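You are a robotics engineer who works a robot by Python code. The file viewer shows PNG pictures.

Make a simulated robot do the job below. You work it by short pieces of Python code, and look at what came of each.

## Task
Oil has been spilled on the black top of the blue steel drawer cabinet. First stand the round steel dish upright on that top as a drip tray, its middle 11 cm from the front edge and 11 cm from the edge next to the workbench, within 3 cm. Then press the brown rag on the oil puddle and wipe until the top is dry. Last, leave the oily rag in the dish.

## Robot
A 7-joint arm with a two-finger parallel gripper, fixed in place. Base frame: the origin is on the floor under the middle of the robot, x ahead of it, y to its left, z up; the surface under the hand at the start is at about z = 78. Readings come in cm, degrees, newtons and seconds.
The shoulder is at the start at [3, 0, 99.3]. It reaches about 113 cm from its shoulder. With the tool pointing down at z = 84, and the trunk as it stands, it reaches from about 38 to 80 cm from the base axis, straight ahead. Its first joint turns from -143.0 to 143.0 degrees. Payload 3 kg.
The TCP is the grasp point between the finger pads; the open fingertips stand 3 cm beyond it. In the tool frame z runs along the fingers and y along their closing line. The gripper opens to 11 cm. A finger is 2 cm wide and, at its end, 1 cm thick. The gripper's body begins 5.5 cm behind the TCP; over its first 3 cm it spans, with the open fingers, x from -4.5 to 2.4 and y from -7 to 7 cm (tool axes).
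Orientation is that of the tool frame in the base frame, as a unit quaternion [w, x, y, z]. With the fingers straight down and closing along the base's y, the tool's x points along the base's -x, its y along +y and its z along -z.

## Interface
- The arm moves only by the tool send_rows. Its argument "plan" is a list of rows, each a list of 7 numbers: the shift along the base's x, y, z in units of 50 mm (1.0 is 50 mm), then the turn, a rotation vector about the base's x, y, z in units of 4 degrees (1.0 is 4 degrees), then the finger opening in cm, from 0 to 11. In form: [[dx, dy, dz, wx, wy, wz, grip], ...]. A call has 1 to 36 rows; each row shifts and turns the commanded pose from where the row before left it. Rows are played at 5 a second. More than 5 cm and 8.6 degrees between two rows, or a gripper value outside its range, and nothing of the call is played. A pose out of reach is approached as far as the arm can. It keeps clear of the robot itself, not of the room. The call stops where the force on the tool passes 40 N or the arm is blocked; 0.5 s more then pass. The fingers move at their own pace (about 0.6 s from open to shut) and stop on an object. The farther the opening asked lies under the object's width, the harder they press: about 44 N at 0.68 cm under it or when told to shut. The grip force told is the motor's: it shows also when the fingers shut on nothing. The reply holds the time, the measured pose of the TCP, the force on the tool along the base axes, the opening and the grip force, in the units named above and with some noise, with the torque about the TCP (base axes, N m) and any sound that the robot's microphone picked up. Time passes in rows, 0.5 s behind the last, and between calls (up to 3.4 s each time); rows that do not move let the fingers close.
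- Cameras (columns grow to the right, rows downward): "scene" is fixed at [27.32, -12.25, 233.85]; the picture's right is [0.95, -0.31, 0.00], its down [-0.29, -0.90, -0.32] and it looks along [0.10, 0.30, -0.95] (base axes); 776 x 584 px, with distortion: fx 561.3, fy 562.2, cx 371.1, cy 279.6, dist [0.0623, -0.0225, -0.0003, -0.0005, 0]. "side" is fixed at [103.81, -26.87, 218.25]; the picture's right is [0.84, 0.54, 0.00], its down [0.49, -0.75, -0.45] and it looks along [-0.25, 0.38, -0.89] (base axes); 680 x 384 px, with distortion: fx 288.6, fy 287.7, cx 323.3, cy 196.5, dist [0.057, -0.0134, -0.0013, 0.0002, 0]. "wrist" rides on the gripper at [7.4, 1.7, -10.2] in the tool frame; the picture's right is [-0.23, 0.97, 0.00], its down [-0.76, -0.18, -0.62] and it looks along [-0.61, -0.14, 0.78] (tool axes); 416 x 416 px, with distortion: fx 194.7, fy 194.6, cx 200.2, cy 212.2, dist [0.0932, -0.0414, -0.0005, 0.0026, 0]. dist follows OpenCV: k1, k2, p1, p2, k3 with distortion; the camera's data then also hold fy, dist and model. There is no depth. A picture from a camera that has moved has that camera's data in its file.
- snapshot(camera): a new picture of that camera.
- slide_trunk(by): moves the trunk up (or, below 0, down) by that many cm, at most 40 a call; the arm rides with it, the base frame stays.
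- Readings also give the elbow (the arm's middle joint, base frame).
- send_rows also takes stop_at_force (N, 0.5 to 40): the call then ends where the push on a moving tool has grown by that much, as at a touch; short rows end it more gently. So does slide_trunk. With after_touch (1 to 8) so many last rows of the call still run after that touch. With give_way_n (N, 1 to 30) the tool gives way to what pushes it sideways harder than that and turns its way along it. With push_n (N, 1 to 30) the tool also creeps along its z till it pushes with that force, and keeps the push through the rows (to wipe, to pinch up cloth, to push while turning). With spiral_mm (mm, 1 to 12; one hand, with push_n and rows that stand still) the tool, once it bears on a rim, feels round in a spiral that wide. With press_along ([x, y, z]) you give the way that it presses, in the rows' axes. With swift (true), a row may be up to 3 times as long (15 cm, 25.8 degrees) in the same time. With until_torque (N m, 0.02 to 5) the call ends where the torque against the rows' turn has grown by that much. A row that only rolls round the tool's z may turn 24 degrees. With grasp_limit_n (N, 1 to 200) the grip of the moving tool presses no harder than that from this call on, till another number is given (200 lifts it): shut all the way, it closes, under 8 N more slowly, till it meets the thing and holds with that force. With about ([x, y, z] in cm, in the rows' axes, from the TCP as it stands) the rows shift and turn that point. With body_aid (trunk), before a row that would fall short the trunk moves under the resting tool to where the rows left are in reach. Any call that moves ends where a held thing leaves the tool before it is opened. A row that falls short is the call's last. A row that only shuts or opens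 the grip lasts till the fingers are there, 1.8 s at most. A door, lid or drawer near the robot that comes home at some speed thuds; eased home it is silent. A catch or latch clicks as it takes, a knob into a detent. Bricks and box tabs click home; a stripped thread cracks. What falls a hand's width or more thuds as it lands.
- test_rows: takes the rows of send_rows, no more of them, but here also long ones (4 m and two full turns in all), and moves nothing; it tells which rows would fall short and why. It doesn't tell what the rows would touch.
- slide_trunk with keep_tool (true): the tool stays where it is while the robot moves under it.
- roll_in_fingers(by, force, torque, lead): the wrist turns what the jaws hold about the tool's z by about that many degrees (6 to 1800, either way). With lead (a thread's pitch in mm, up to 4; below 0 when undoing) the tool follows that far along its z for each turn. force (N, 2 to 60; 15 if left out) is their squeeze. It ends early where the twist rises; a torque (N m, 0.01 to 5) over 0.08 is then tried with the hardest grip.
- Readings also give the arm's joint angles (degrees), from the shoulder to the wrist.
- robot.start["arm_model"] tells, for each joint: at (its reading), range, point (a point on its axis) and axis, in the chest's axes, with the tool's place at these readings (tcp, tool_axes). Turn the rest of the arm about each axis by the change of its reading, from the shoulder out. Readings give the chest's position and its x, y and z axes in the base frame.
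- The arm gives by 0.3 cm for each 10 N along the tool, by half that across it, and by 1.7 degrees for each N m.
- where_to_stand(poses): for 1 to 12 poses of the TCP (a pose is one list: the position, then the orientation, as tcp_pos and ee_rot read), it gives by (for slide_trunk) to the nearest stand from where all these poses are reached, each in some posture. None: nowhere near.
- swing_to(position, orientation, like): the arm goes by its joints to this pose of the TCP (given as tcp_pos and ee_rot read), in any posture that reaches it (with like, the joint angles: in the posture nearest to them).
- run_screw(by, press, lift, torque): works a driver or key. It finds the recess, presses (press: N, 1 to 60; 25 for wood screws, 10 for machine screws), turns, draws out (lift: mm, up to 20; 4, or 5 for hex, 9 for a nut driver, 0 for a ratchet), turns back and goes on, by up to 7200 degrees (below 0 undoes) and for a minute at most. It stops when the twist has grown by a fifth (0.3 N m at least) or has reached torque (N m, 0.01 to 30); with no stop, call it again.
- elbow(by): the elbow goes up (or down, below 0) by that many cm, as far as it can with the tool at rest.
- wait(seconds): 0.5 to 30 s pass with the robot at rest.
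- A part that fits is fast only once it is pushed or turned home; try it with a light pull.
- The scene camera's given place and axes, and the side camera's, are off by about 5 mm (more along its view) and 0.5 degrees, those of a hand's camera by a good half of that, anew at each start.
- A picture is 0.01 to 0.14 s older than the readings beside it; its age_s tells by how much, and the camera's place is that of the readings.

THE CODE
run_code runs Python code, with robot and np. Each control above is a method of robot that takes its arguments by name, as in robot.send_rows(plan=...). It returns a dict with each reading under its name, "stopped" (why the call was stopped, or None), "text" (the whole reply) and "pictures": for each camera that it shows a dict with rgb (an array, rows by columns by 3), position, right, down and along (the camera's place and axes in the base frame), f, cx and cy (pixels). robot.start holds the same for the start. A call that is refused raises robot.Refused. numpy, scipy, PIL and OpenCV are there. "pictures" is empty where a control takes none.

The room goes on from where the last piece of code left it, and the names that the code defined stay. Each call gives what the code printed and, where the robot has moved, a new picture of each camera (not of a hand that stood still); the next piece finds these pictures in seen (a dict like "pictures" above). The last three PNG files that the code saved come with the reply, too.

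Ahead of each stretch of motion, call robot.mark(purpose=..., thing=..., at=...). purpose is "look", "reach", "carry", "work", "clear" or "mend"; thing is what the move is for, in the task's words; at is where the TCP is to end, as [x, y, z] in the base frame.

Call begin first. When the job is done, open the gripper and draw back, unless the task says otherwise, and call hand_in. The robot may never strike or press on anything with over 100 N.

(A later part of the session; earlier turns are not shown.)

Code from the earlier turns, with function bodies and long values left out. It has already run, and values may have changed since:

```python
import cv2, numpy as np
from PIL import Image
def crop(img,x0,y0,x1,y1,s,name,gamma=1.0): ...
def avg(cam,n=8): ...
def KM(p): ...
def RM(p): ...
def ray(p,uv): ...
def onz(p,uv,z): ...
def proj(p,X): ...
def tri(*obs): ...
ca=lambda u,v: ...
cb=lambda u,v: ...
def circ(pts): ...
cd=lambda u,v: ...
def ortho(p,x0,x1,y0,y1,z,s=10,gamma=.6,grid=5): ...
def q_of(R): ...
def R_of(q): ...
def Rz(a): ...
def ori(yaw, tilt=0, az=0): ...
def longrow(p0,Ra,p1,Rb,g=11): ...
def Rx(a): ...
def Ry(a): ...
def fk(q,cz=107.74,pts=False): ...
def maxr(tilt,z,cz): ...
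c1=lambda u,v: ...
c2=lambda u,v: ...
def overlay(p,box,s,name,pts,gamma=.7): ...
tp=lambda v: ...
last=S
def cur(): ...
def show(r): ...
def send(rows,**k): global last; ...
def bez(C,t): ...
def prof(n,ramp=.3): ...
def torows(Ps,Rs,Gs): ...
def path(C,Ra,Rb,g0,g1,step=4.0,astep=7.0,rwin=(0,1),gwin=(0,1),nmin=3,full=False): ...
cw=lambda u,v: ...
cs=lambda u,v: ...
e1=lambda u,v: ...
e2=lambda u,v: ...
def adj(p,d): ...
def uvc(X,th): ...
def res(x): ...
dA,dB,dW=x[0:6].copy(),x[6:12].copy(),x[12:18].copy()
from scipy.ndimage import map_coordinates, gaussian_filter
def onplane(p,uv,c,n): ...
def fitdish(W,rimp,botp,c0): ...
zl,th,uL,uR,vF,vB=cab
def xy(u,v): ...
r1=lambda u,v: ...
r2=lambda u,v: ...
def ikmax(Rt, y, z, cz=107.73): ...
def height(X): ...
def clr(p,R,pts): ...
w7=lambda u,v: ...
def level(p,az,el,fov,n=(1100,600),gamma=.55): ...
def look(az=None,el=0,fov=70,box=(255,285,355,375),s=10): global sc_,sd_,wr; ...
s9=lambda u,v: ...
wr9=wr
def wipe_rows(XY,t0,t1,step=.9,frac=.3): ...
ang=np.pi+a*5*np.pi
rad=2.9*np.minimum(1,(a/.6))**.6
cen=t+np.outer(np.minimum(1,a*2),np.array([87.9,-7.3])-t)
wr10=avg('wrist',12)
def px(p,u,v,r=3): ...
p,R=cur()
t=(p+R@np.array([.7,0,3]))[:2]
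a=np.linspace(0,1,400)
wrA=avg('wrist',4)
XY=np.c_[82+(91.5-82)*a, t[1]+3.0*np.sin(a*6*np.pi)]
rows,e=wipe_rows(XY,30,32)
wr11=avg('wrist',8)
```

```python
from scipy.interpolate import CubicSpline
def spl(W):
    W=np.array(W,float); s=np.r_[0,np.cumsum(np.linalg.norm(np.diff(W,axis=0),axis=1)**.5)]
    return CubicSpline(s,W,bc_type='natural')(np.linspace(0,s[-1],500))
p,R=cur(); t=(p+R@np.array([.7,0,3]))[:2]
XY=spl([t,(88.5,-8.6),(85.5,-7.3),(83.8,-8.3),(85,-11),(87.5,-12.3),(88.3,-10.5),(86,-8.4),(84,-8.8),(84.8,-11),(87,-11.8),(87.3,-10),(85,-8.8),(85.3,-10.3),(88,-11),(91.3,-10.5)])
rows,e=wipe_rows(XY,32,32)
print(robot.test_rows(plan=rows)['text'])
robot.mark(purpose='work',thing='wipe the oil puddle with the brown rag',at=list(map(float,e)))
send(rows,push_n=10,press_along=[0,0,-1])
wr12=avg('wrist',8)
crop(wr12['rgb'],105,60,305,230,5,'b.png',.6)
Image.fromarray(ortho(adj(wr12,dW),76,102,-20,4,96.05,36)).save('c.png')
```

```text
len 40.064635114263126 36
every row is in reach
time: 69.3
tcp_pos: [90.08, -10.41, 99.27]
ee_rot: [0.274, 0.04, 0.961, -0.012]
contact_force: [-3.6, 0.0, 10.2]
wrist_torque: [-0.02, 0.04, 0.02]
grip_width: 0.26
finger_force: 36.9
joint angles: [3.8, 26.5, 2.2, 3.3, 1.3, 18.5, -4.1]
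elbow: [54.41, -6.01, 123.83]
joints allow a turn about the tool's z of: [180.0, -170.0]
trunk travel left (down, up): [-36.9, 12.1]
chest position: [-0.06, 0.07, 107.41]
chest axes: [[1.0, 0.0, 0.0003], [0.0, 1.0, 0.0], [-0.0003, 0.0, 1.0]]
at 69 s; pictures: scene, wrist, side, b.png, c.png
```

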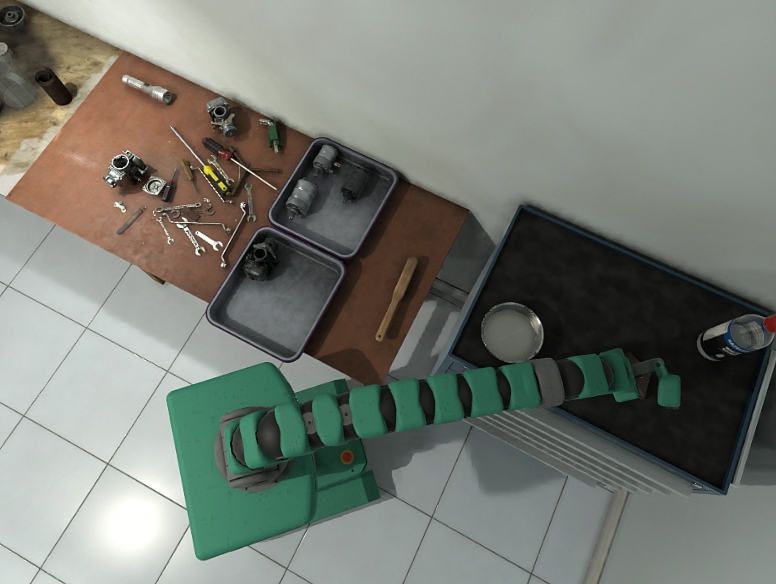

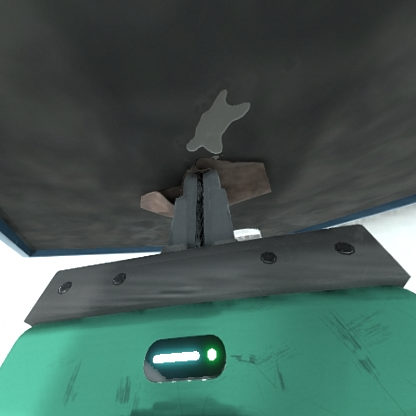

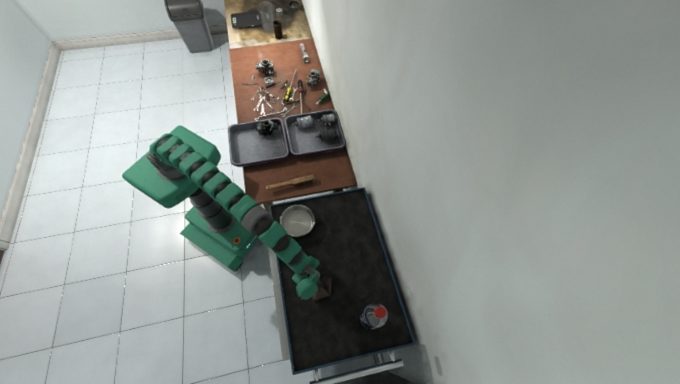

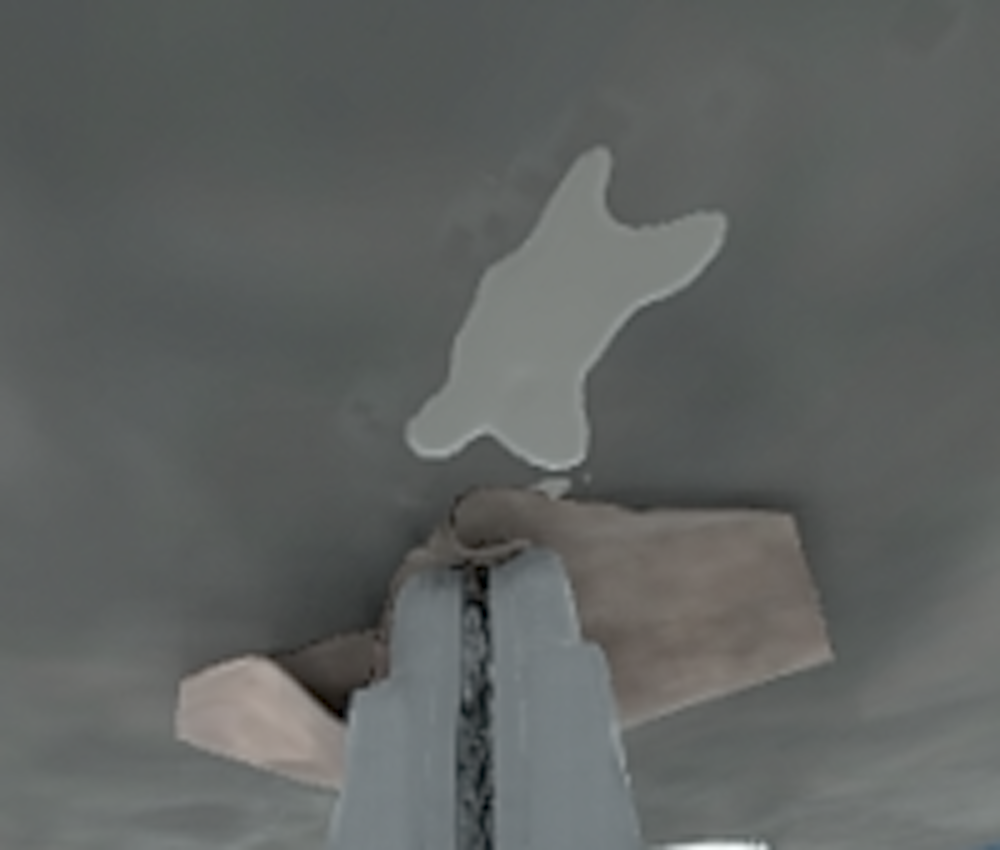

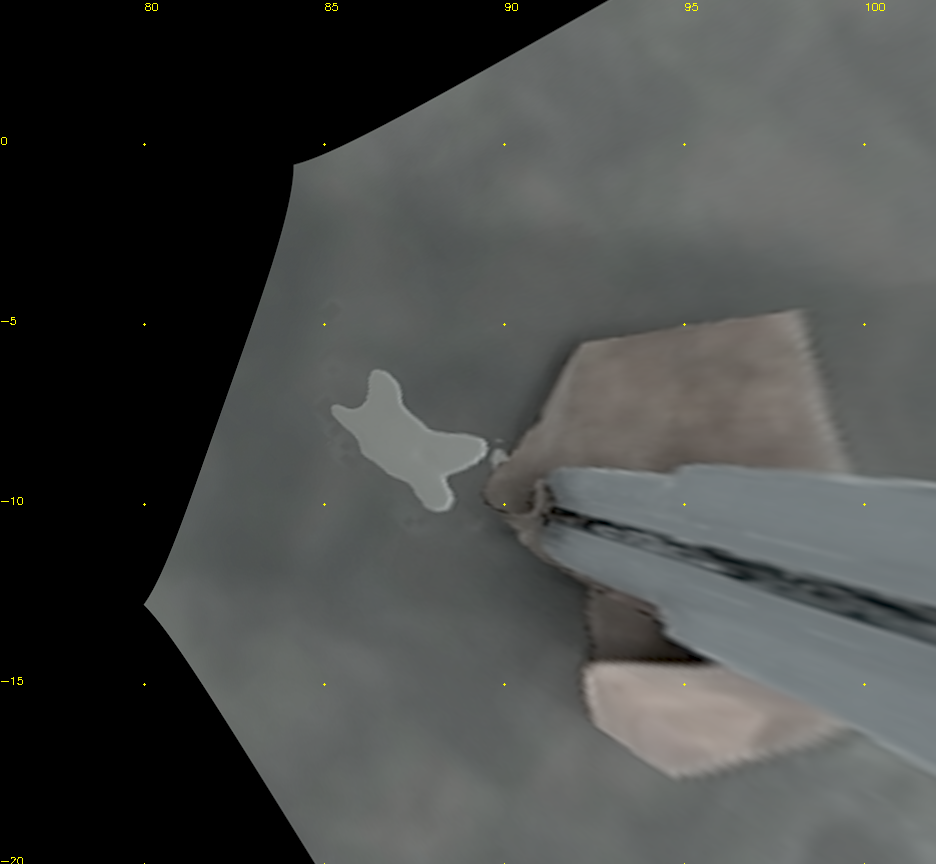

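```python
p,R=cur(); t=(p+R@np.array([.7,0,3]))[:2]
XY=spl([t,(88.3,-10),(85.8,-8.0),(83.8,-8.6),(84.6,-10.8),(87,-11.9),(88,-10.3),(85.8,-8.4),(83.8,-9.2),(84.8,-11),(87,-11.5),(87,-9.7),(84.8,-8.6),(84.8,-10.3),(88,-11),(91.6,-9.8)])
rows,e=wipe_rows(XY,32,32)
print(robot.test_rows(plan=rows)['text'])
robot.mark(purpose='work',thing='wipe the oil puddle with the brown rag',at=list(map(float,e)))
send(rows,push_n=10,press_along=[0,0,-1])
wr13=avg('wrist',8)
crop(wr13['rgb'],105,60,305,230,5,'b.png',.6)
Image.fromarray(ortho(adj(wr13,dW),76,102,-20,4,96.05,36)).save('c.png')
```

```text
len 39.22699146066717 36
every row is in reach
time: 76.9
tcp_pos: [90.82, -9.66, 99.2]
ee_rot: [0.276, 0.042, 0.96, -0.013]
contact_force: [-3.0, -1.5, 8.8]
wrist_torque: [-0.01, 0.04, -0.01]
grip_width: 0.26
finger_force: 37.9
joint angles: [1.7, 27.3, 3.3, 1.9, 1.0, 19.4, -3.8]
elbow: [54.93, -5.39, 122.84]
joints allow a turn about the tool's z of: [180.0, -170.0]
trunk travel left (down, up): [-36.9, 12.1]
chest position: [-0.03, 0.06, 107.41]
chest axes: [[1.0, 0.0, 0.0001], [0.0, 1.0, 0.0], [-0.0001, 0.0, 1.0]]
at 77 s; pictures: scene, wrist, side, b.png, c.png
```

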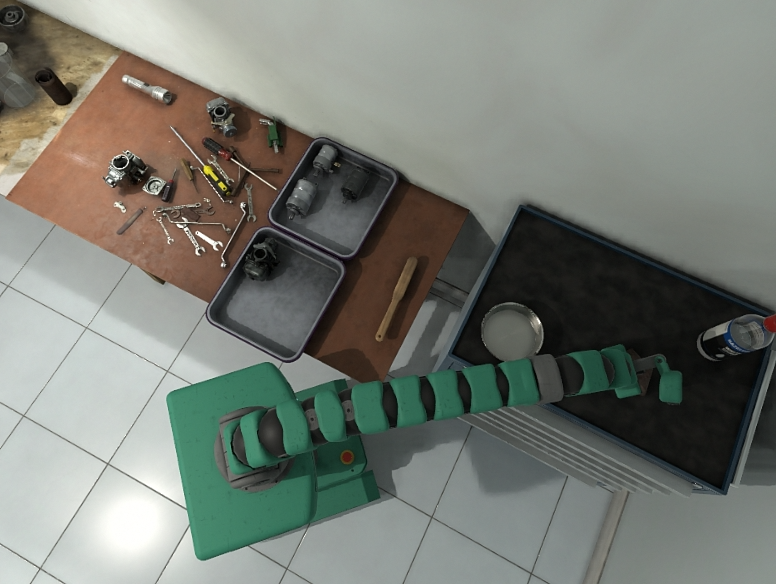

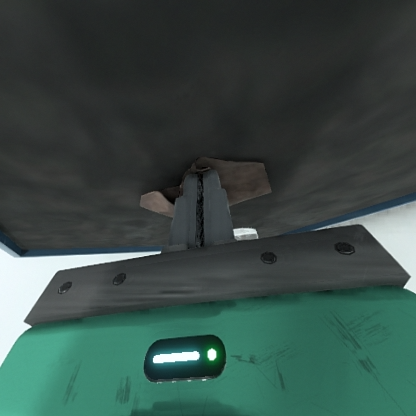

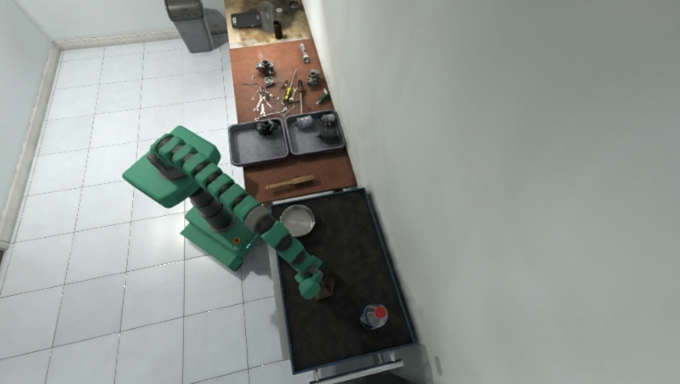

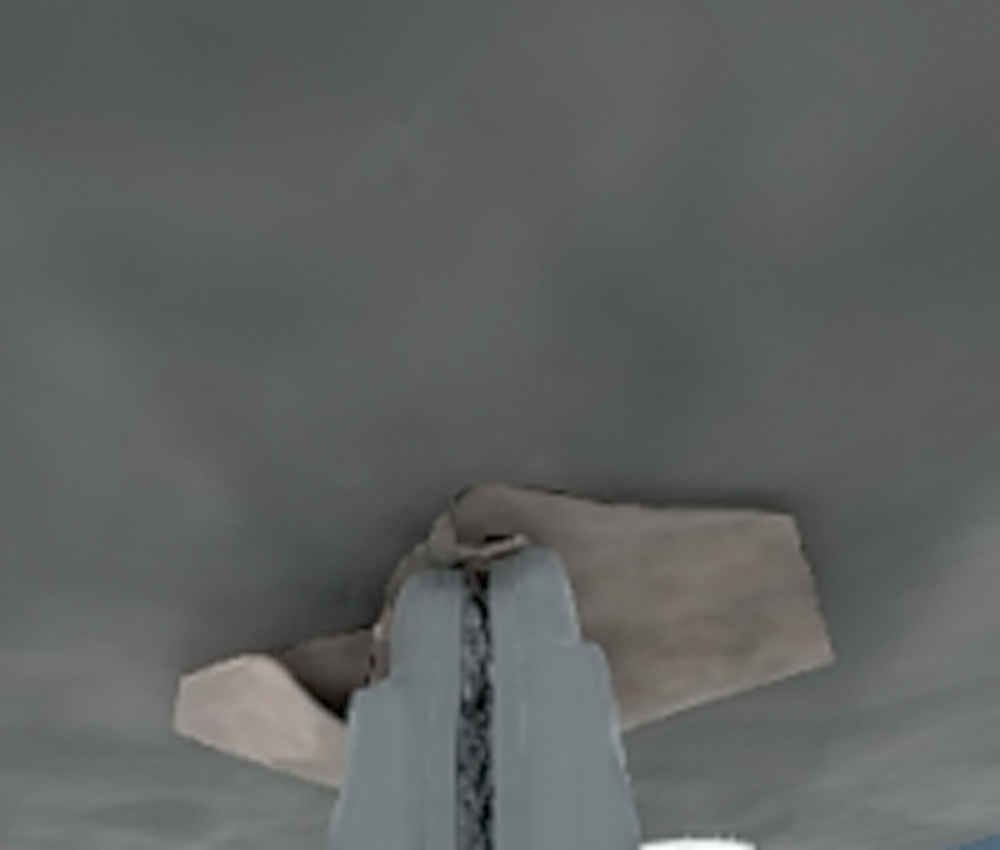

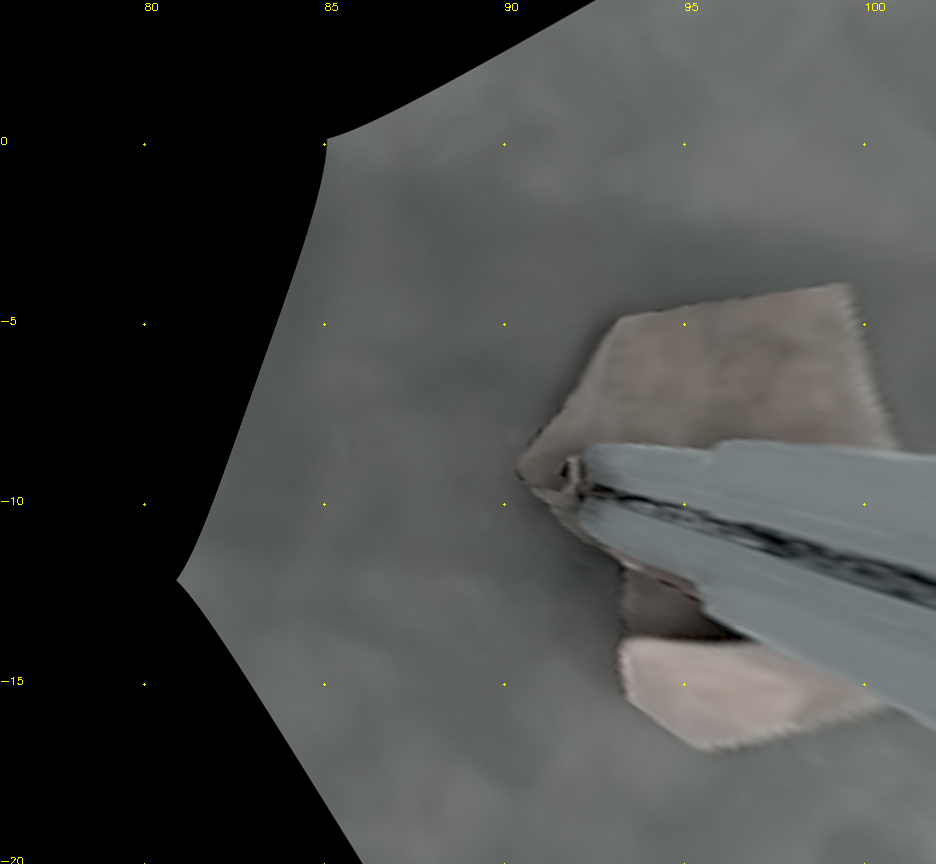

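```python
def hp(p,box=(80,98,-16,1),s=45,k=14):
    im=ortho(p,*box,96.0,s,gamma=1,grid=0).astype(np.float32).mean(2)
    d=gaussian_filter(im,1.5)-gaussian_filter(im,18)
    o=np.clip(128+k*d*2,0,255).astype(np.uint8); o=np.dstack([o]*3).copy()
    for x_ in range(box[0],box[1],2): cv2.putText(o,str(x_),(int((x_-box[0])*s),10),0,.4,(255,255,0))
    for y_ in range(box[2],box[3],2): cv2.putText(o,str(y_),(0,int((box[3]-y_)*s)),0,.4,(255,255,0))
    return o
wr13=avg('wrist',20)
Image.fromarray(np.hstack([hp(adj(wr12,dW)),hp(adj(wr13,dW))])).save('a.png')
```

```text
at 77 s; pictures: a.png
```

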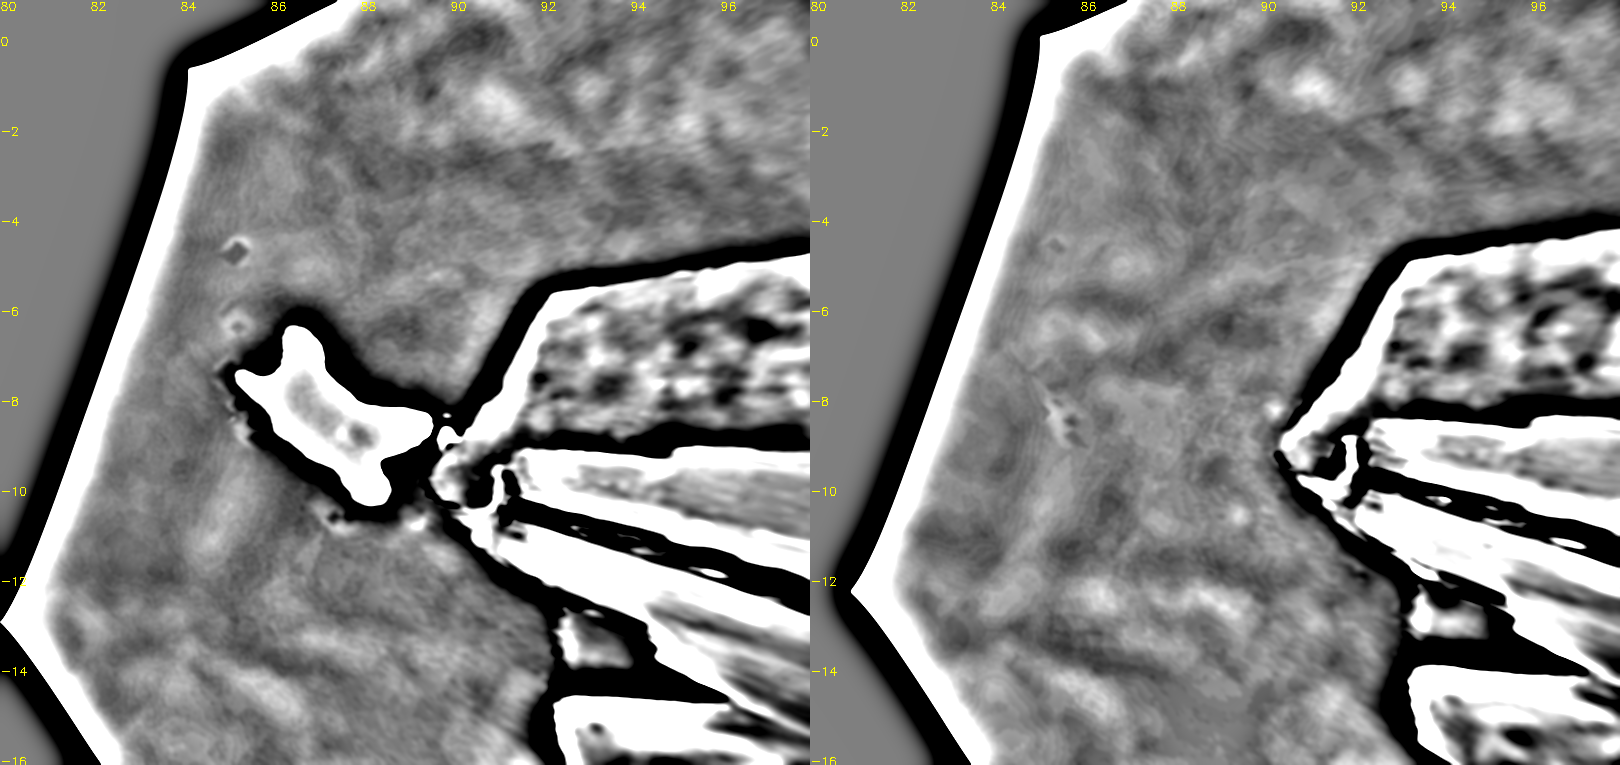

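```python
p,R=cur(); t=(p+R@np.array([.7,0,3]))[:2]
XY=spl([t,(89.6,-7.6),(88.3,-8.3),(88,-11.3),(86.8,-11.8),(86.6,-9),(86.4,-6.2),(85.2,-6),(85.2,-9),(85,-11.6),(83.8,-11),(83.9,-8.5),(83.9,-5.9),(82.8,-6),(82.7,-8.5),(82.3,-10.3),(81,-9.8)])
rows,e=wipe_rows(XY,32,30)
print(robot.test_rows(plan=rows)['text'])
robot.mark(purpose='work',thing='wipe the oil puddle with the brown rag',at=list(map(float,e)))
send(rows,push_n=10,press_along=[0,0,-1])
p,R=cur()
Rp=ori(-5,20,-5); ab=np.array([66.0,6.0,112.5])
rows,Ps,Rs=path([p,p+[-1,0,12],ab+[6,-7,1],ab],R,Rp,0,0,step=2.8,rwin=(.1,.9),full=True)
print(np.array(Ps)); print(robot.test_rows(plan=rows)['text'])
robot.mark(purpose='carry',thing='oily rag to the dish',at=list(map(float,ab)))
if not last['stopped']: send(rows)
look(-10,-40,80,box=(250,180,350,300),s=8)
Image.fromarray(np.hstack([ortho(adj(sc_,dA),72,108,-34,6,96,16),ortho(adj(sd_,dB),72,108,-34,6,96,16),ortho(adj(wr,dW),72,108,-34,6,96,16)])).save('c.png')
```

```text
len 35.94324159290188 36
every row is in reach
time: 84.5
tcp_pos: [80.12, -9.64, 99.28]
ee_rot: [0.265, 0.042, 0.963, -0.011]
contact_force: [2.9, -0.8, 8.5]
wrist_torque: [-0.04, -0.13, 0.02]
grip_width: 0.26
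finger_force: 37.2
joint angles: [2.5, 18.8, 4.3, 15.6, -3.4, 10.1, -3.4]
elbow: [48.43, -6.22, 132.83]
joints allow a turn about the tool's z of: [170.0, -170.0]
trunk travel left (down, up): [-36.9, 12.1]
chest position: [-0.02, -0.05, 107.46]
chest axes: [[1.0, 0.0, -0.0003], [0.0, 1.0, 0.0], [0.0003, 0.0, 1.0]]
[[ 80.12  -9.64  99.28]
 [ 80.07  -9.63  99.83]
 [ 79.87  -9.54 101.4 ]
 [ 79.38  -9.18 103.67]
 [ 78.52  -8.37 106.15]
 [ 77.32  -7.11 108.31]
 [ 75.85  -5.48 110.01]
 [ 74.2   -3.6  111.25]
 [ 72.47  -1.59 112.06]
 [ 70.69   0.5  112.53]
 [ 68.91   2.59 112.71]
 [ 67.38   4.38 112.67]
 [ 66.36   5.58 112.56]
 [ 66.     6.   112.5 ]]
every row is in reach
time: 87.6
tcp_pos: [65.83, 5.98, 112.07]
ee_rot: [0.164, 0.043, 0.985, -0.007]
contact_force: [0.4, -0.6, 0.4]
wrist_torque: [0.04, 0.03, 0.05]
grip_width: 0.26
finger_force: 37.4
joint angles: [-3.9, 10.3, -2.8, 20.4, 1.1, 16.2, 12.0]
elbow: [37.07, 5.04, 146.26]
joints allow a turn about the tool's z of: [170.0, -200.0]
trunk travel left (down, up): [-36.9, 12.1]
chest position: [0.02, -0.06, 107.46]
chest axes: [[1.0, 0.0, -0.0008], [0.0, 1.0, 0.0], [0.0008, 0.0, 1.0]]
at 88 s; pictures: scene, wrist, side, a.png, b.png, c.png
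```

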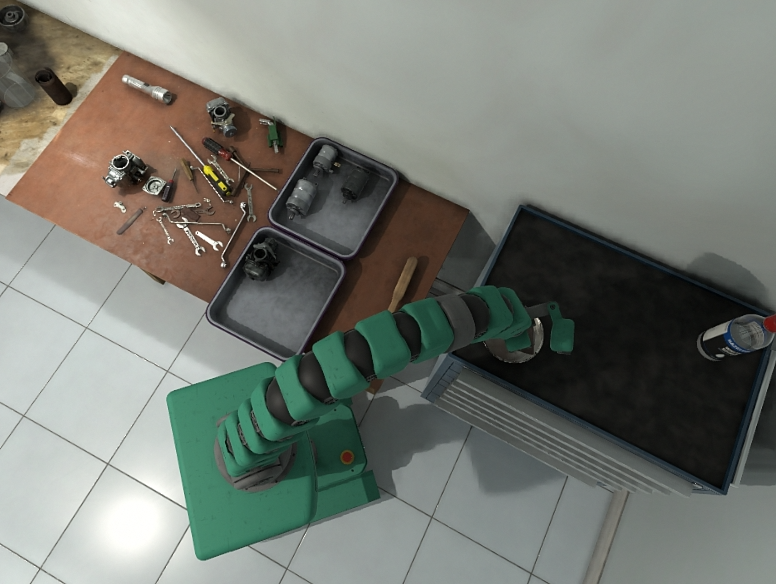

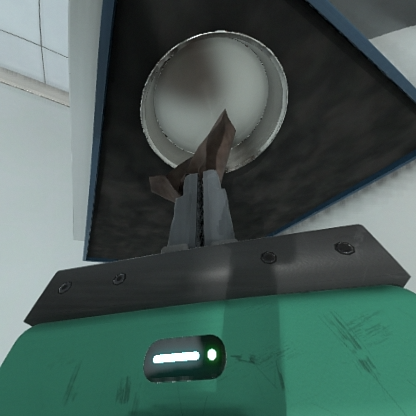

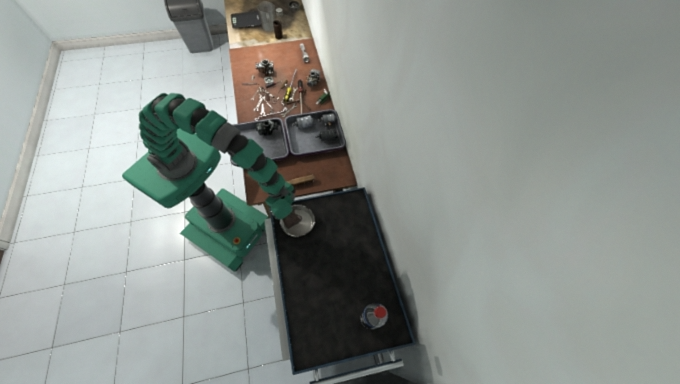

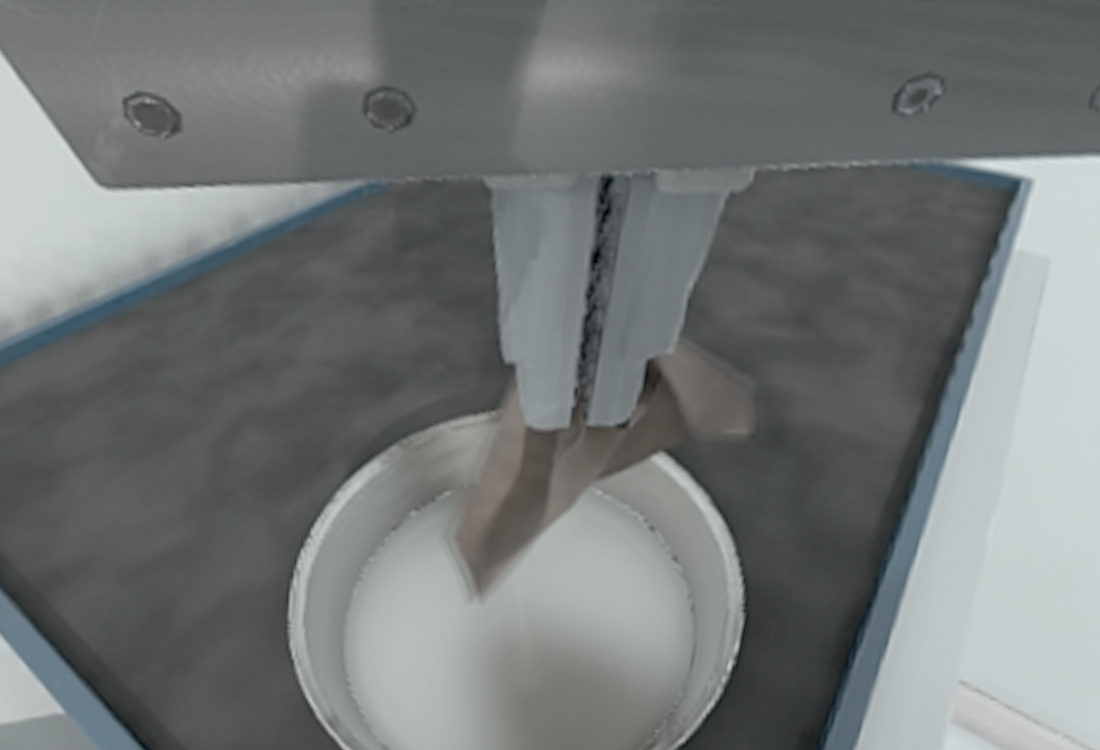

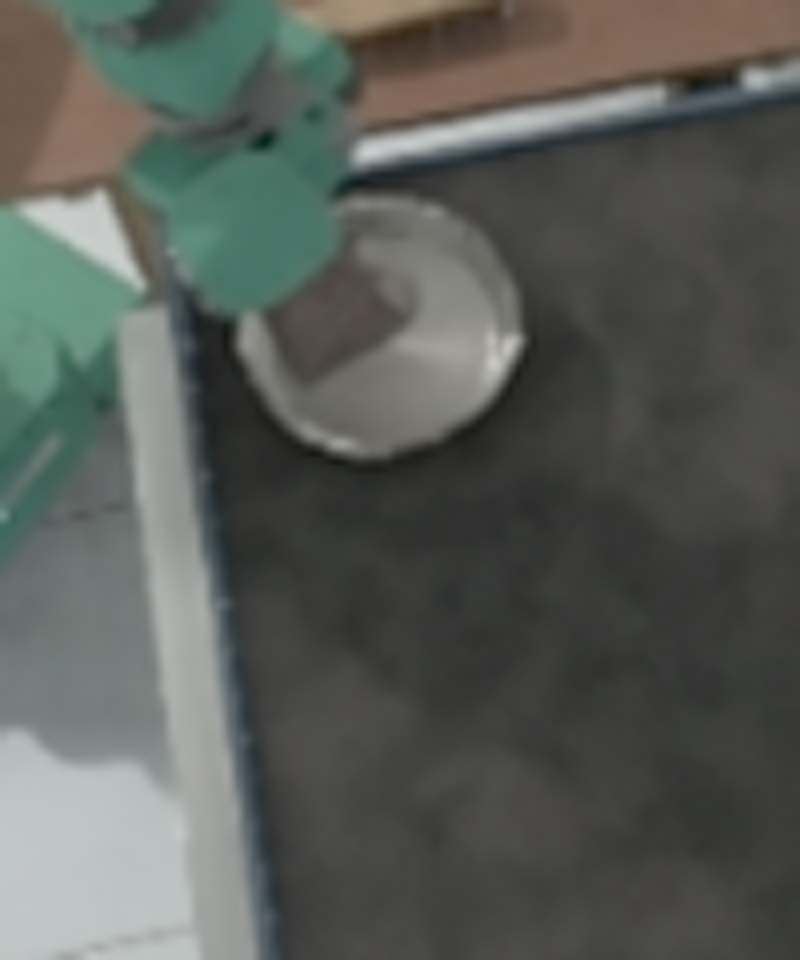

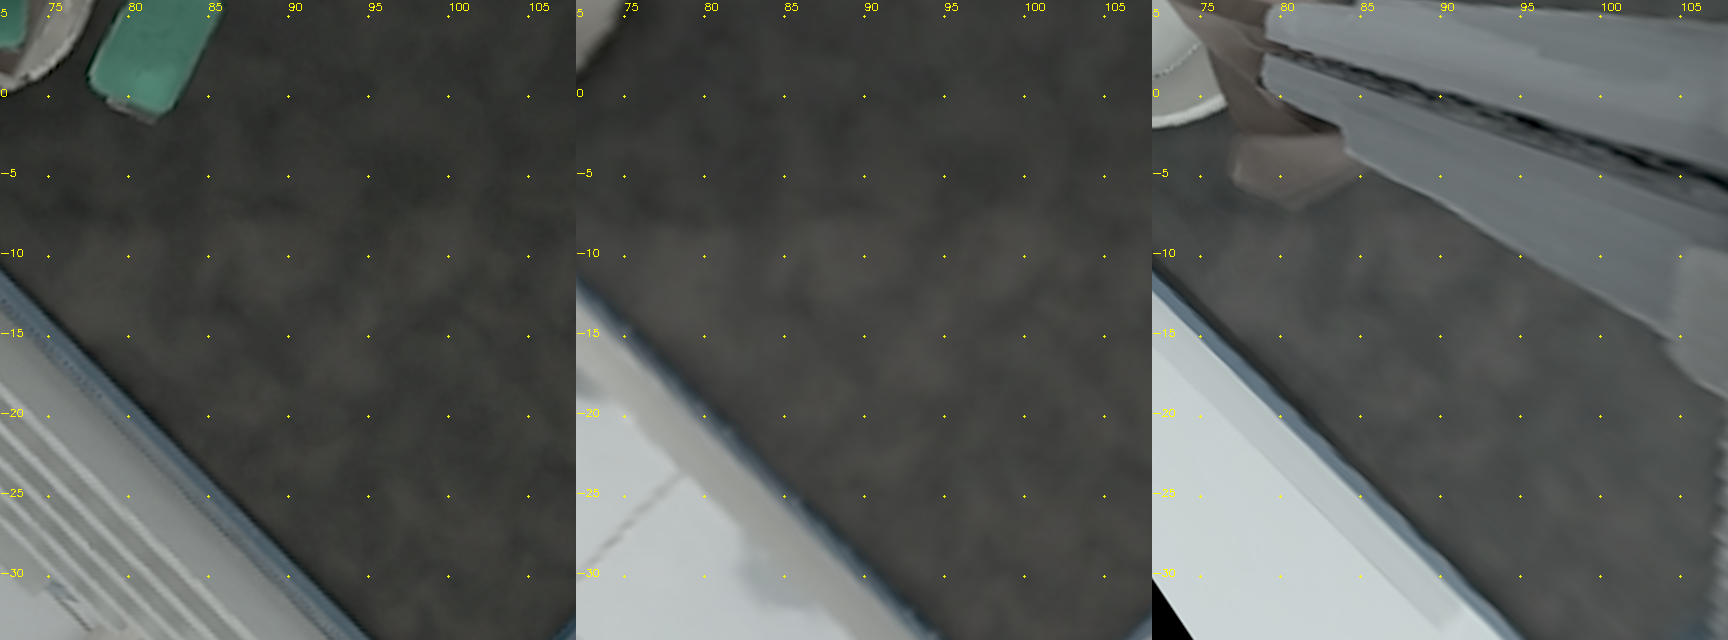

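```python
p,R=cur()
Rp=ori(-5,22,-5); e=np.array([66.2,7.7,99.6])-3*Rp[:,2]
rows=path([p,[66.2,7,106.5],e],R,Rp,0,0,step=1.7)
print(len(rows),robot.test_rows(plan=rows)['text'])
robot.mark(purpose='carry',thing='oily rag into the dish',at=list(map(float,e)))
send(rows)
look(-10,-40,80,box=(255,180,335,260),s=11)
```

```text
8 every row is in reach
time: 91.2
tcp_pos: [65.27, 7.94, 102.25]
ee_rot: [0.194, 0.042, 0.98, -0.009]
contact_force: [1.0, 0.2, -0.5]
wrist_torque: [0.0, 0.0, 0.04]
grip_width: 0.26
finger_force: 37.1
joint angles: [-5.5, 11.7, -4.9, 24.0, 2.8, 9.0, 15.3]
elbow: [39.15, 7.88, 140.94]
joints allow a turn about the tool's z of: [180.0, -220.0]
trunk travel left (down, up): [-36.9, 12.1]
chest position: [0.0, -0.06, 107.46]
chest axes: [[1.0, 0.0, -0.0006], [0.0, 1.0, 0.0001], [0.0006, -0.0001, 1.0]]
at 91 s; pictures: scene, wrist, side, a.png, b.png
```

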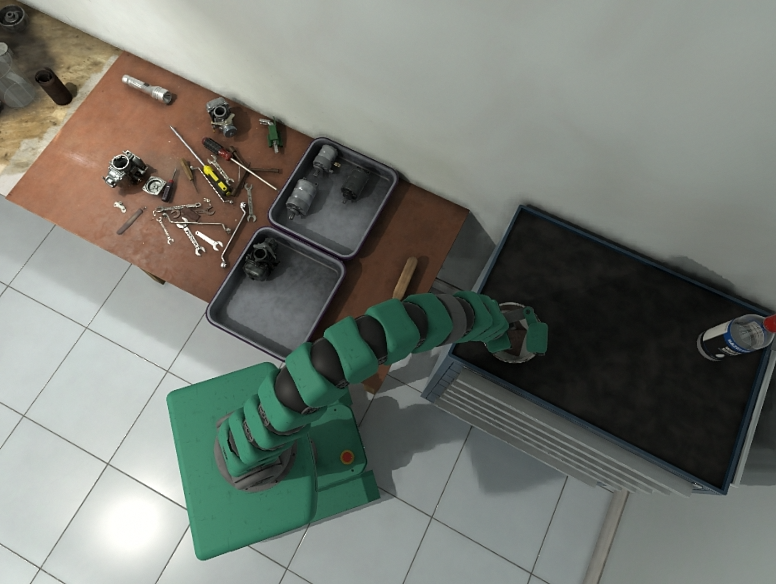

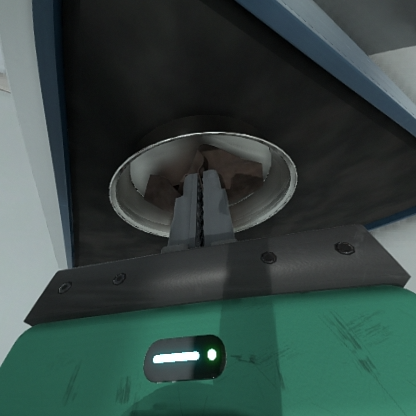

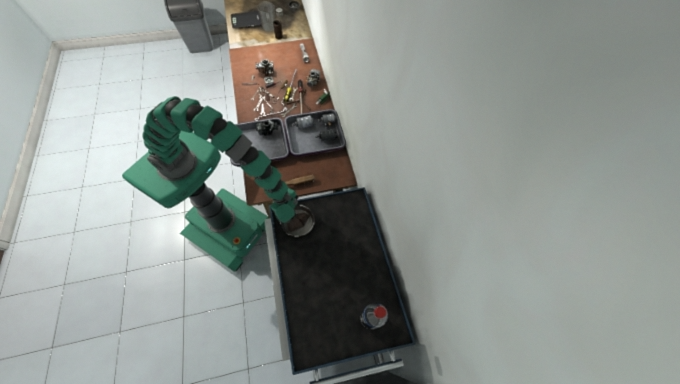

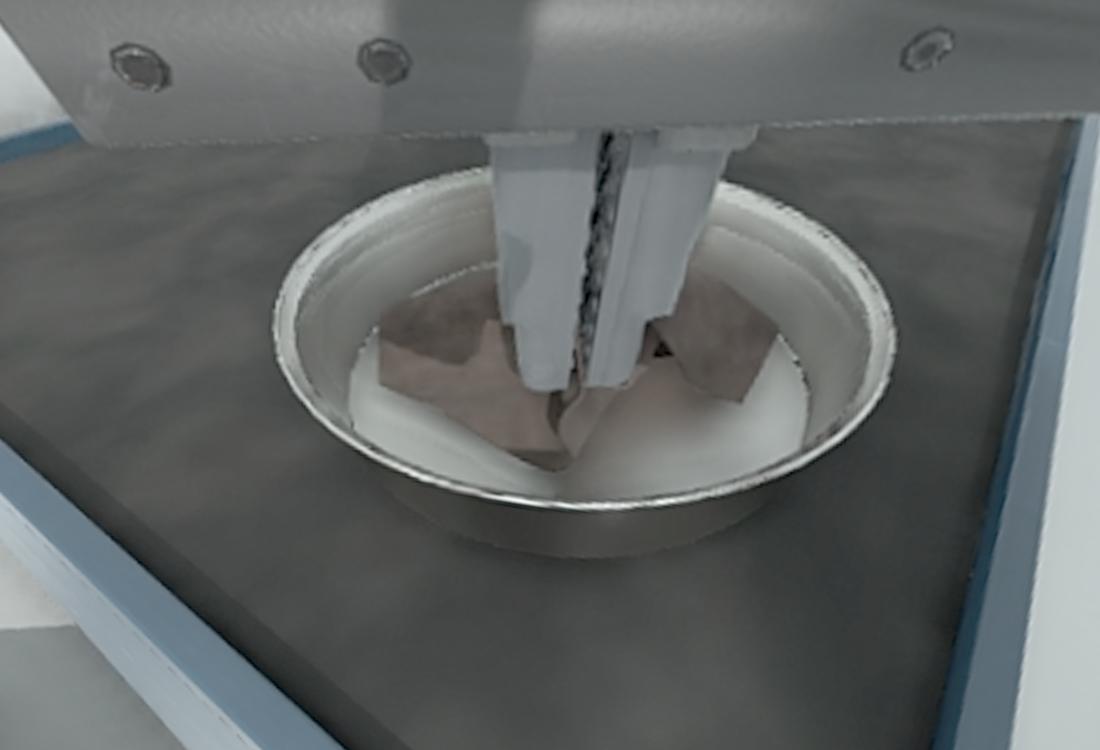

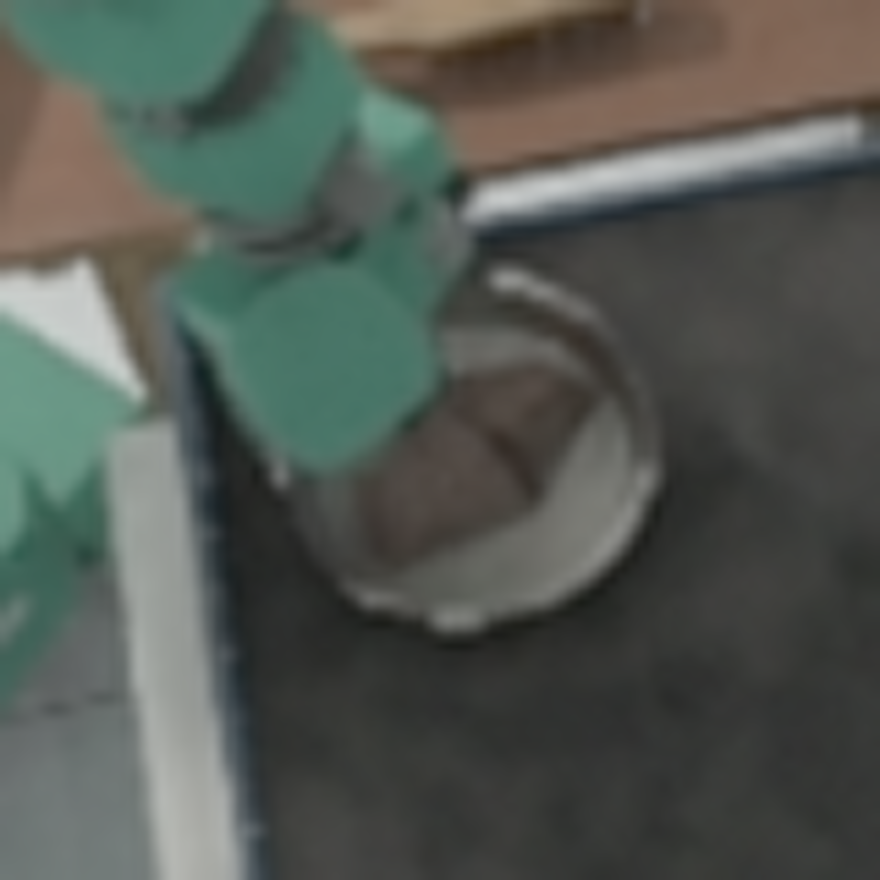

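```python
p,R=cur()
e=np.array([58.5,8.5,119.])
rows=path([p,e],R,R,5,11,step=3.0,gwin=(.35,.9))
print(len(rows),robot.test_rows(plan=rows)['text'])
robot.mark(purpose='clear',thing='oily rag in the dish',at=list(map(float,e)))
send([[0,0,0,0,0,0,5]]+rows)
look(-10,-40,80,box=(255,180,335,260),s=11)
scF=avg('scene',12)
crop(scF['rgb'],410,180,776,510,3,'c.png',0.6)
```

```text
8 every row is in reach
time: 94.1
tcp_pos: [58.51, 8.24, 119.1]
ee_rot: [0.194, 0.042, 0.98, -0.01]
contact_force: [1.0, 0.2, -0.4]
wrist_torque: [-0.03, -0.01, 0.01]
grip_width: 10.99
finger_force: 0.0
joint angles: [-7.2, 5.2, -4.5, 23.5, 3.2, 16.1, 14.5]
elbow: [28.13, 7.28, 151.77]
joints allow a turn about the tool's z of: [180.0, -220.0]
trunk travel left (down, up): [-36.9, 12.1]
chest position: [0.0, -0.05, 107.46]
chest axes: [[1.0, 0.0, -0.0006], [0.0, 1.0, 0.0], [0.0006, 0.0, 1.0]]
at 94 s; pictures: scene, wrist, side, a.png, b.png, c.png
```

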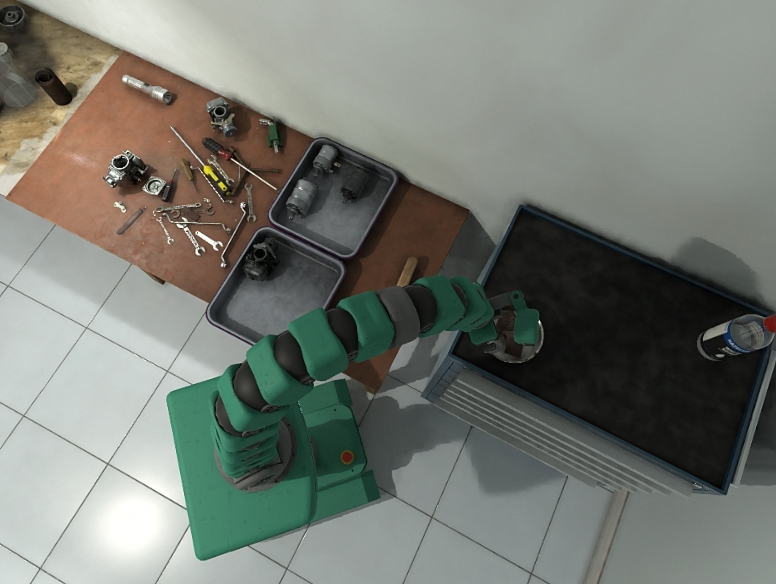

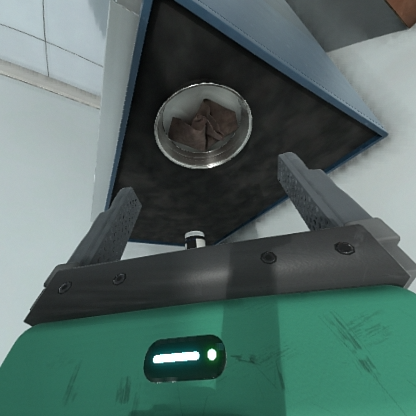

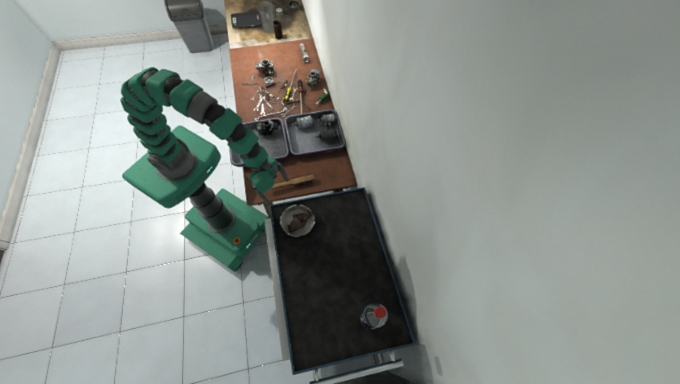

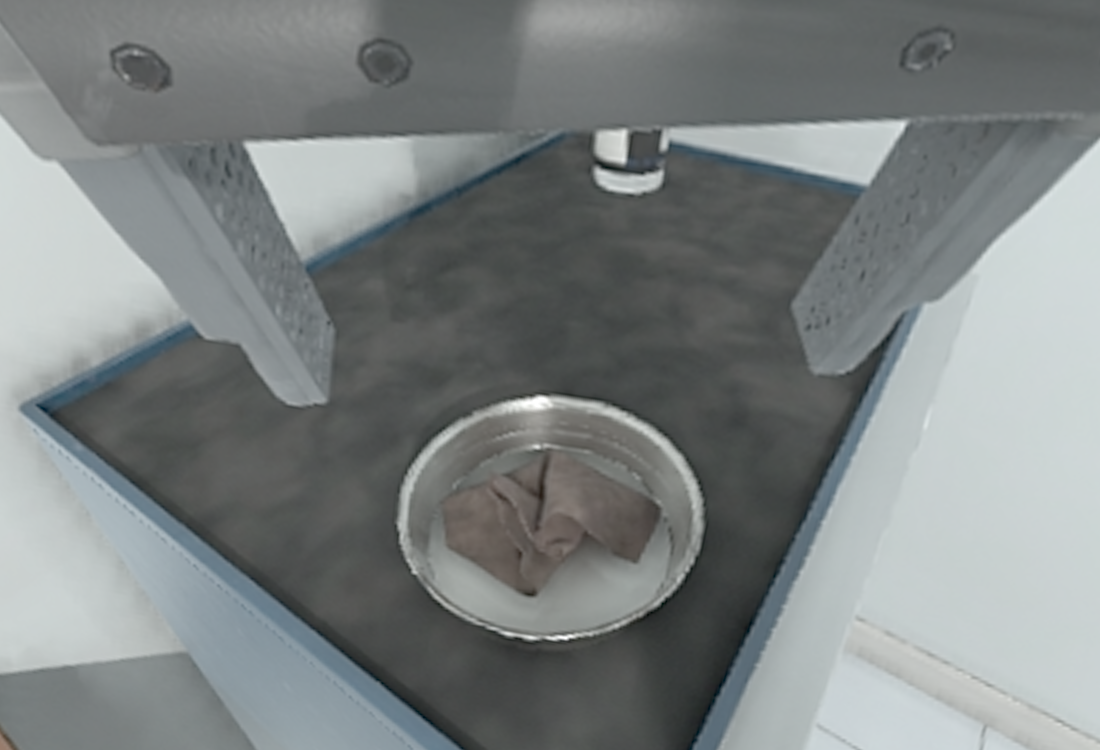

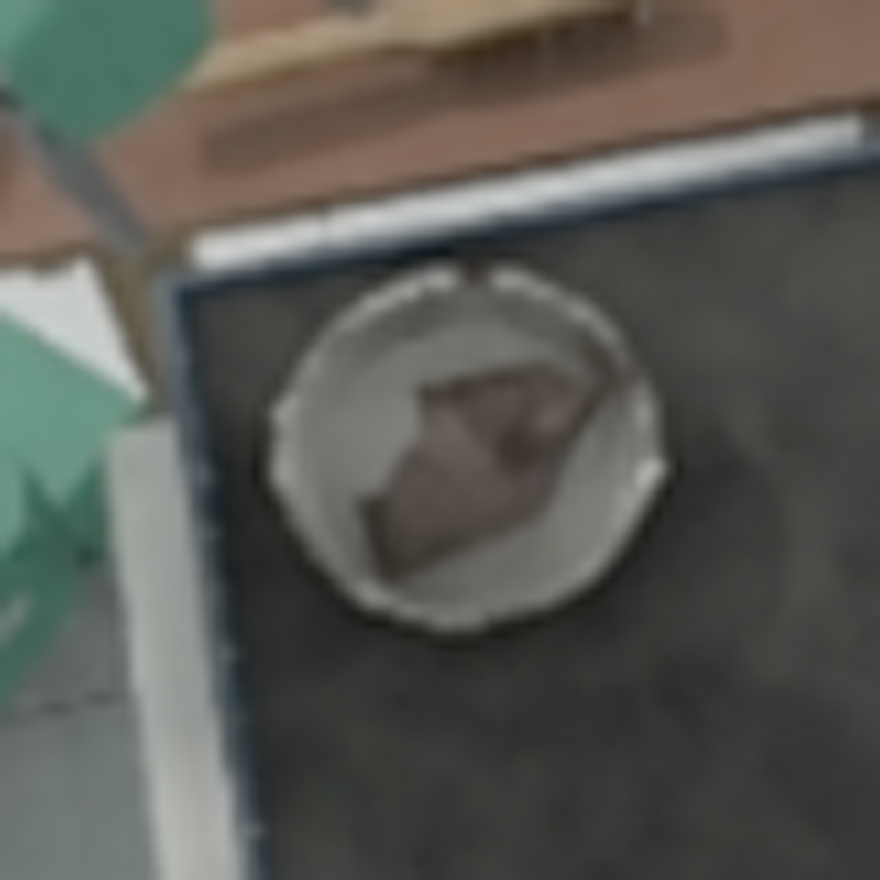

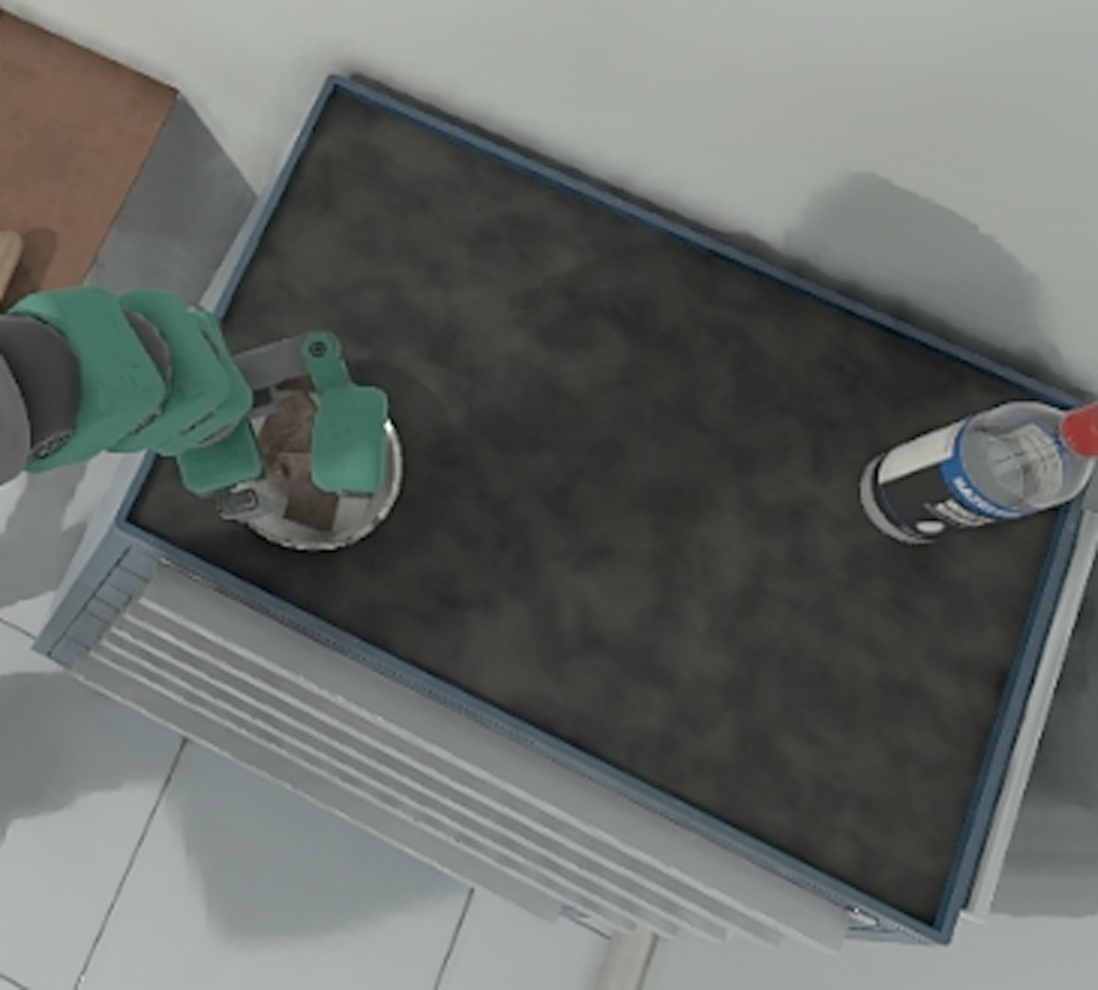

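```python
sF=lambda u,v:(255+(u+.5)/11-.5,180+(v+.5)/11-.5)
rimF=[(470,262),(580,295),(650,380),(668,465),(630,550),(550,612),(455,632),(360,602),(295,530),(270,440),(300,350),(380,282)]
c_,r_,e_=circ([onz(adj(sd_,dB),sF(*q),100.4) for q in rimF]); print(c_,r_,e_,uvc(c_,th)-[uL,vF])
crop(scF['rgb'],570,335,650,405,12,'a.png',.5)
```

```text
[68.74  7.16] 7.9 0.133 [11.13 11.25]
at 94 s; pictures: a.png
```

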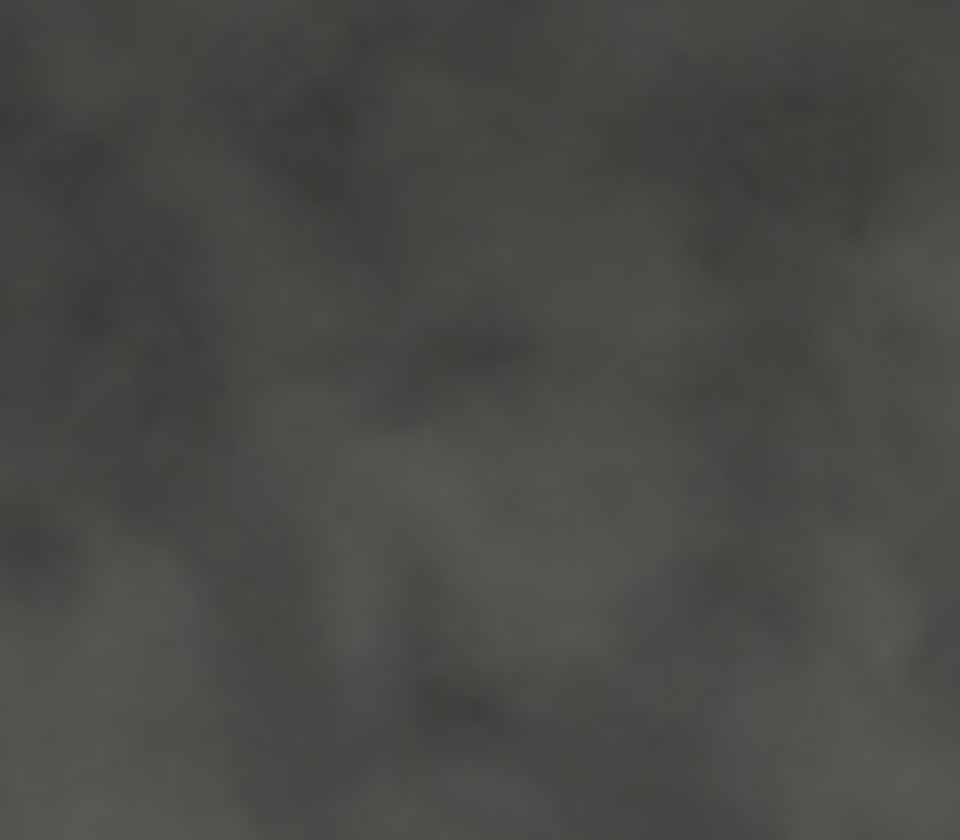

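Request:
hand_in()

```text
Handed in.
```

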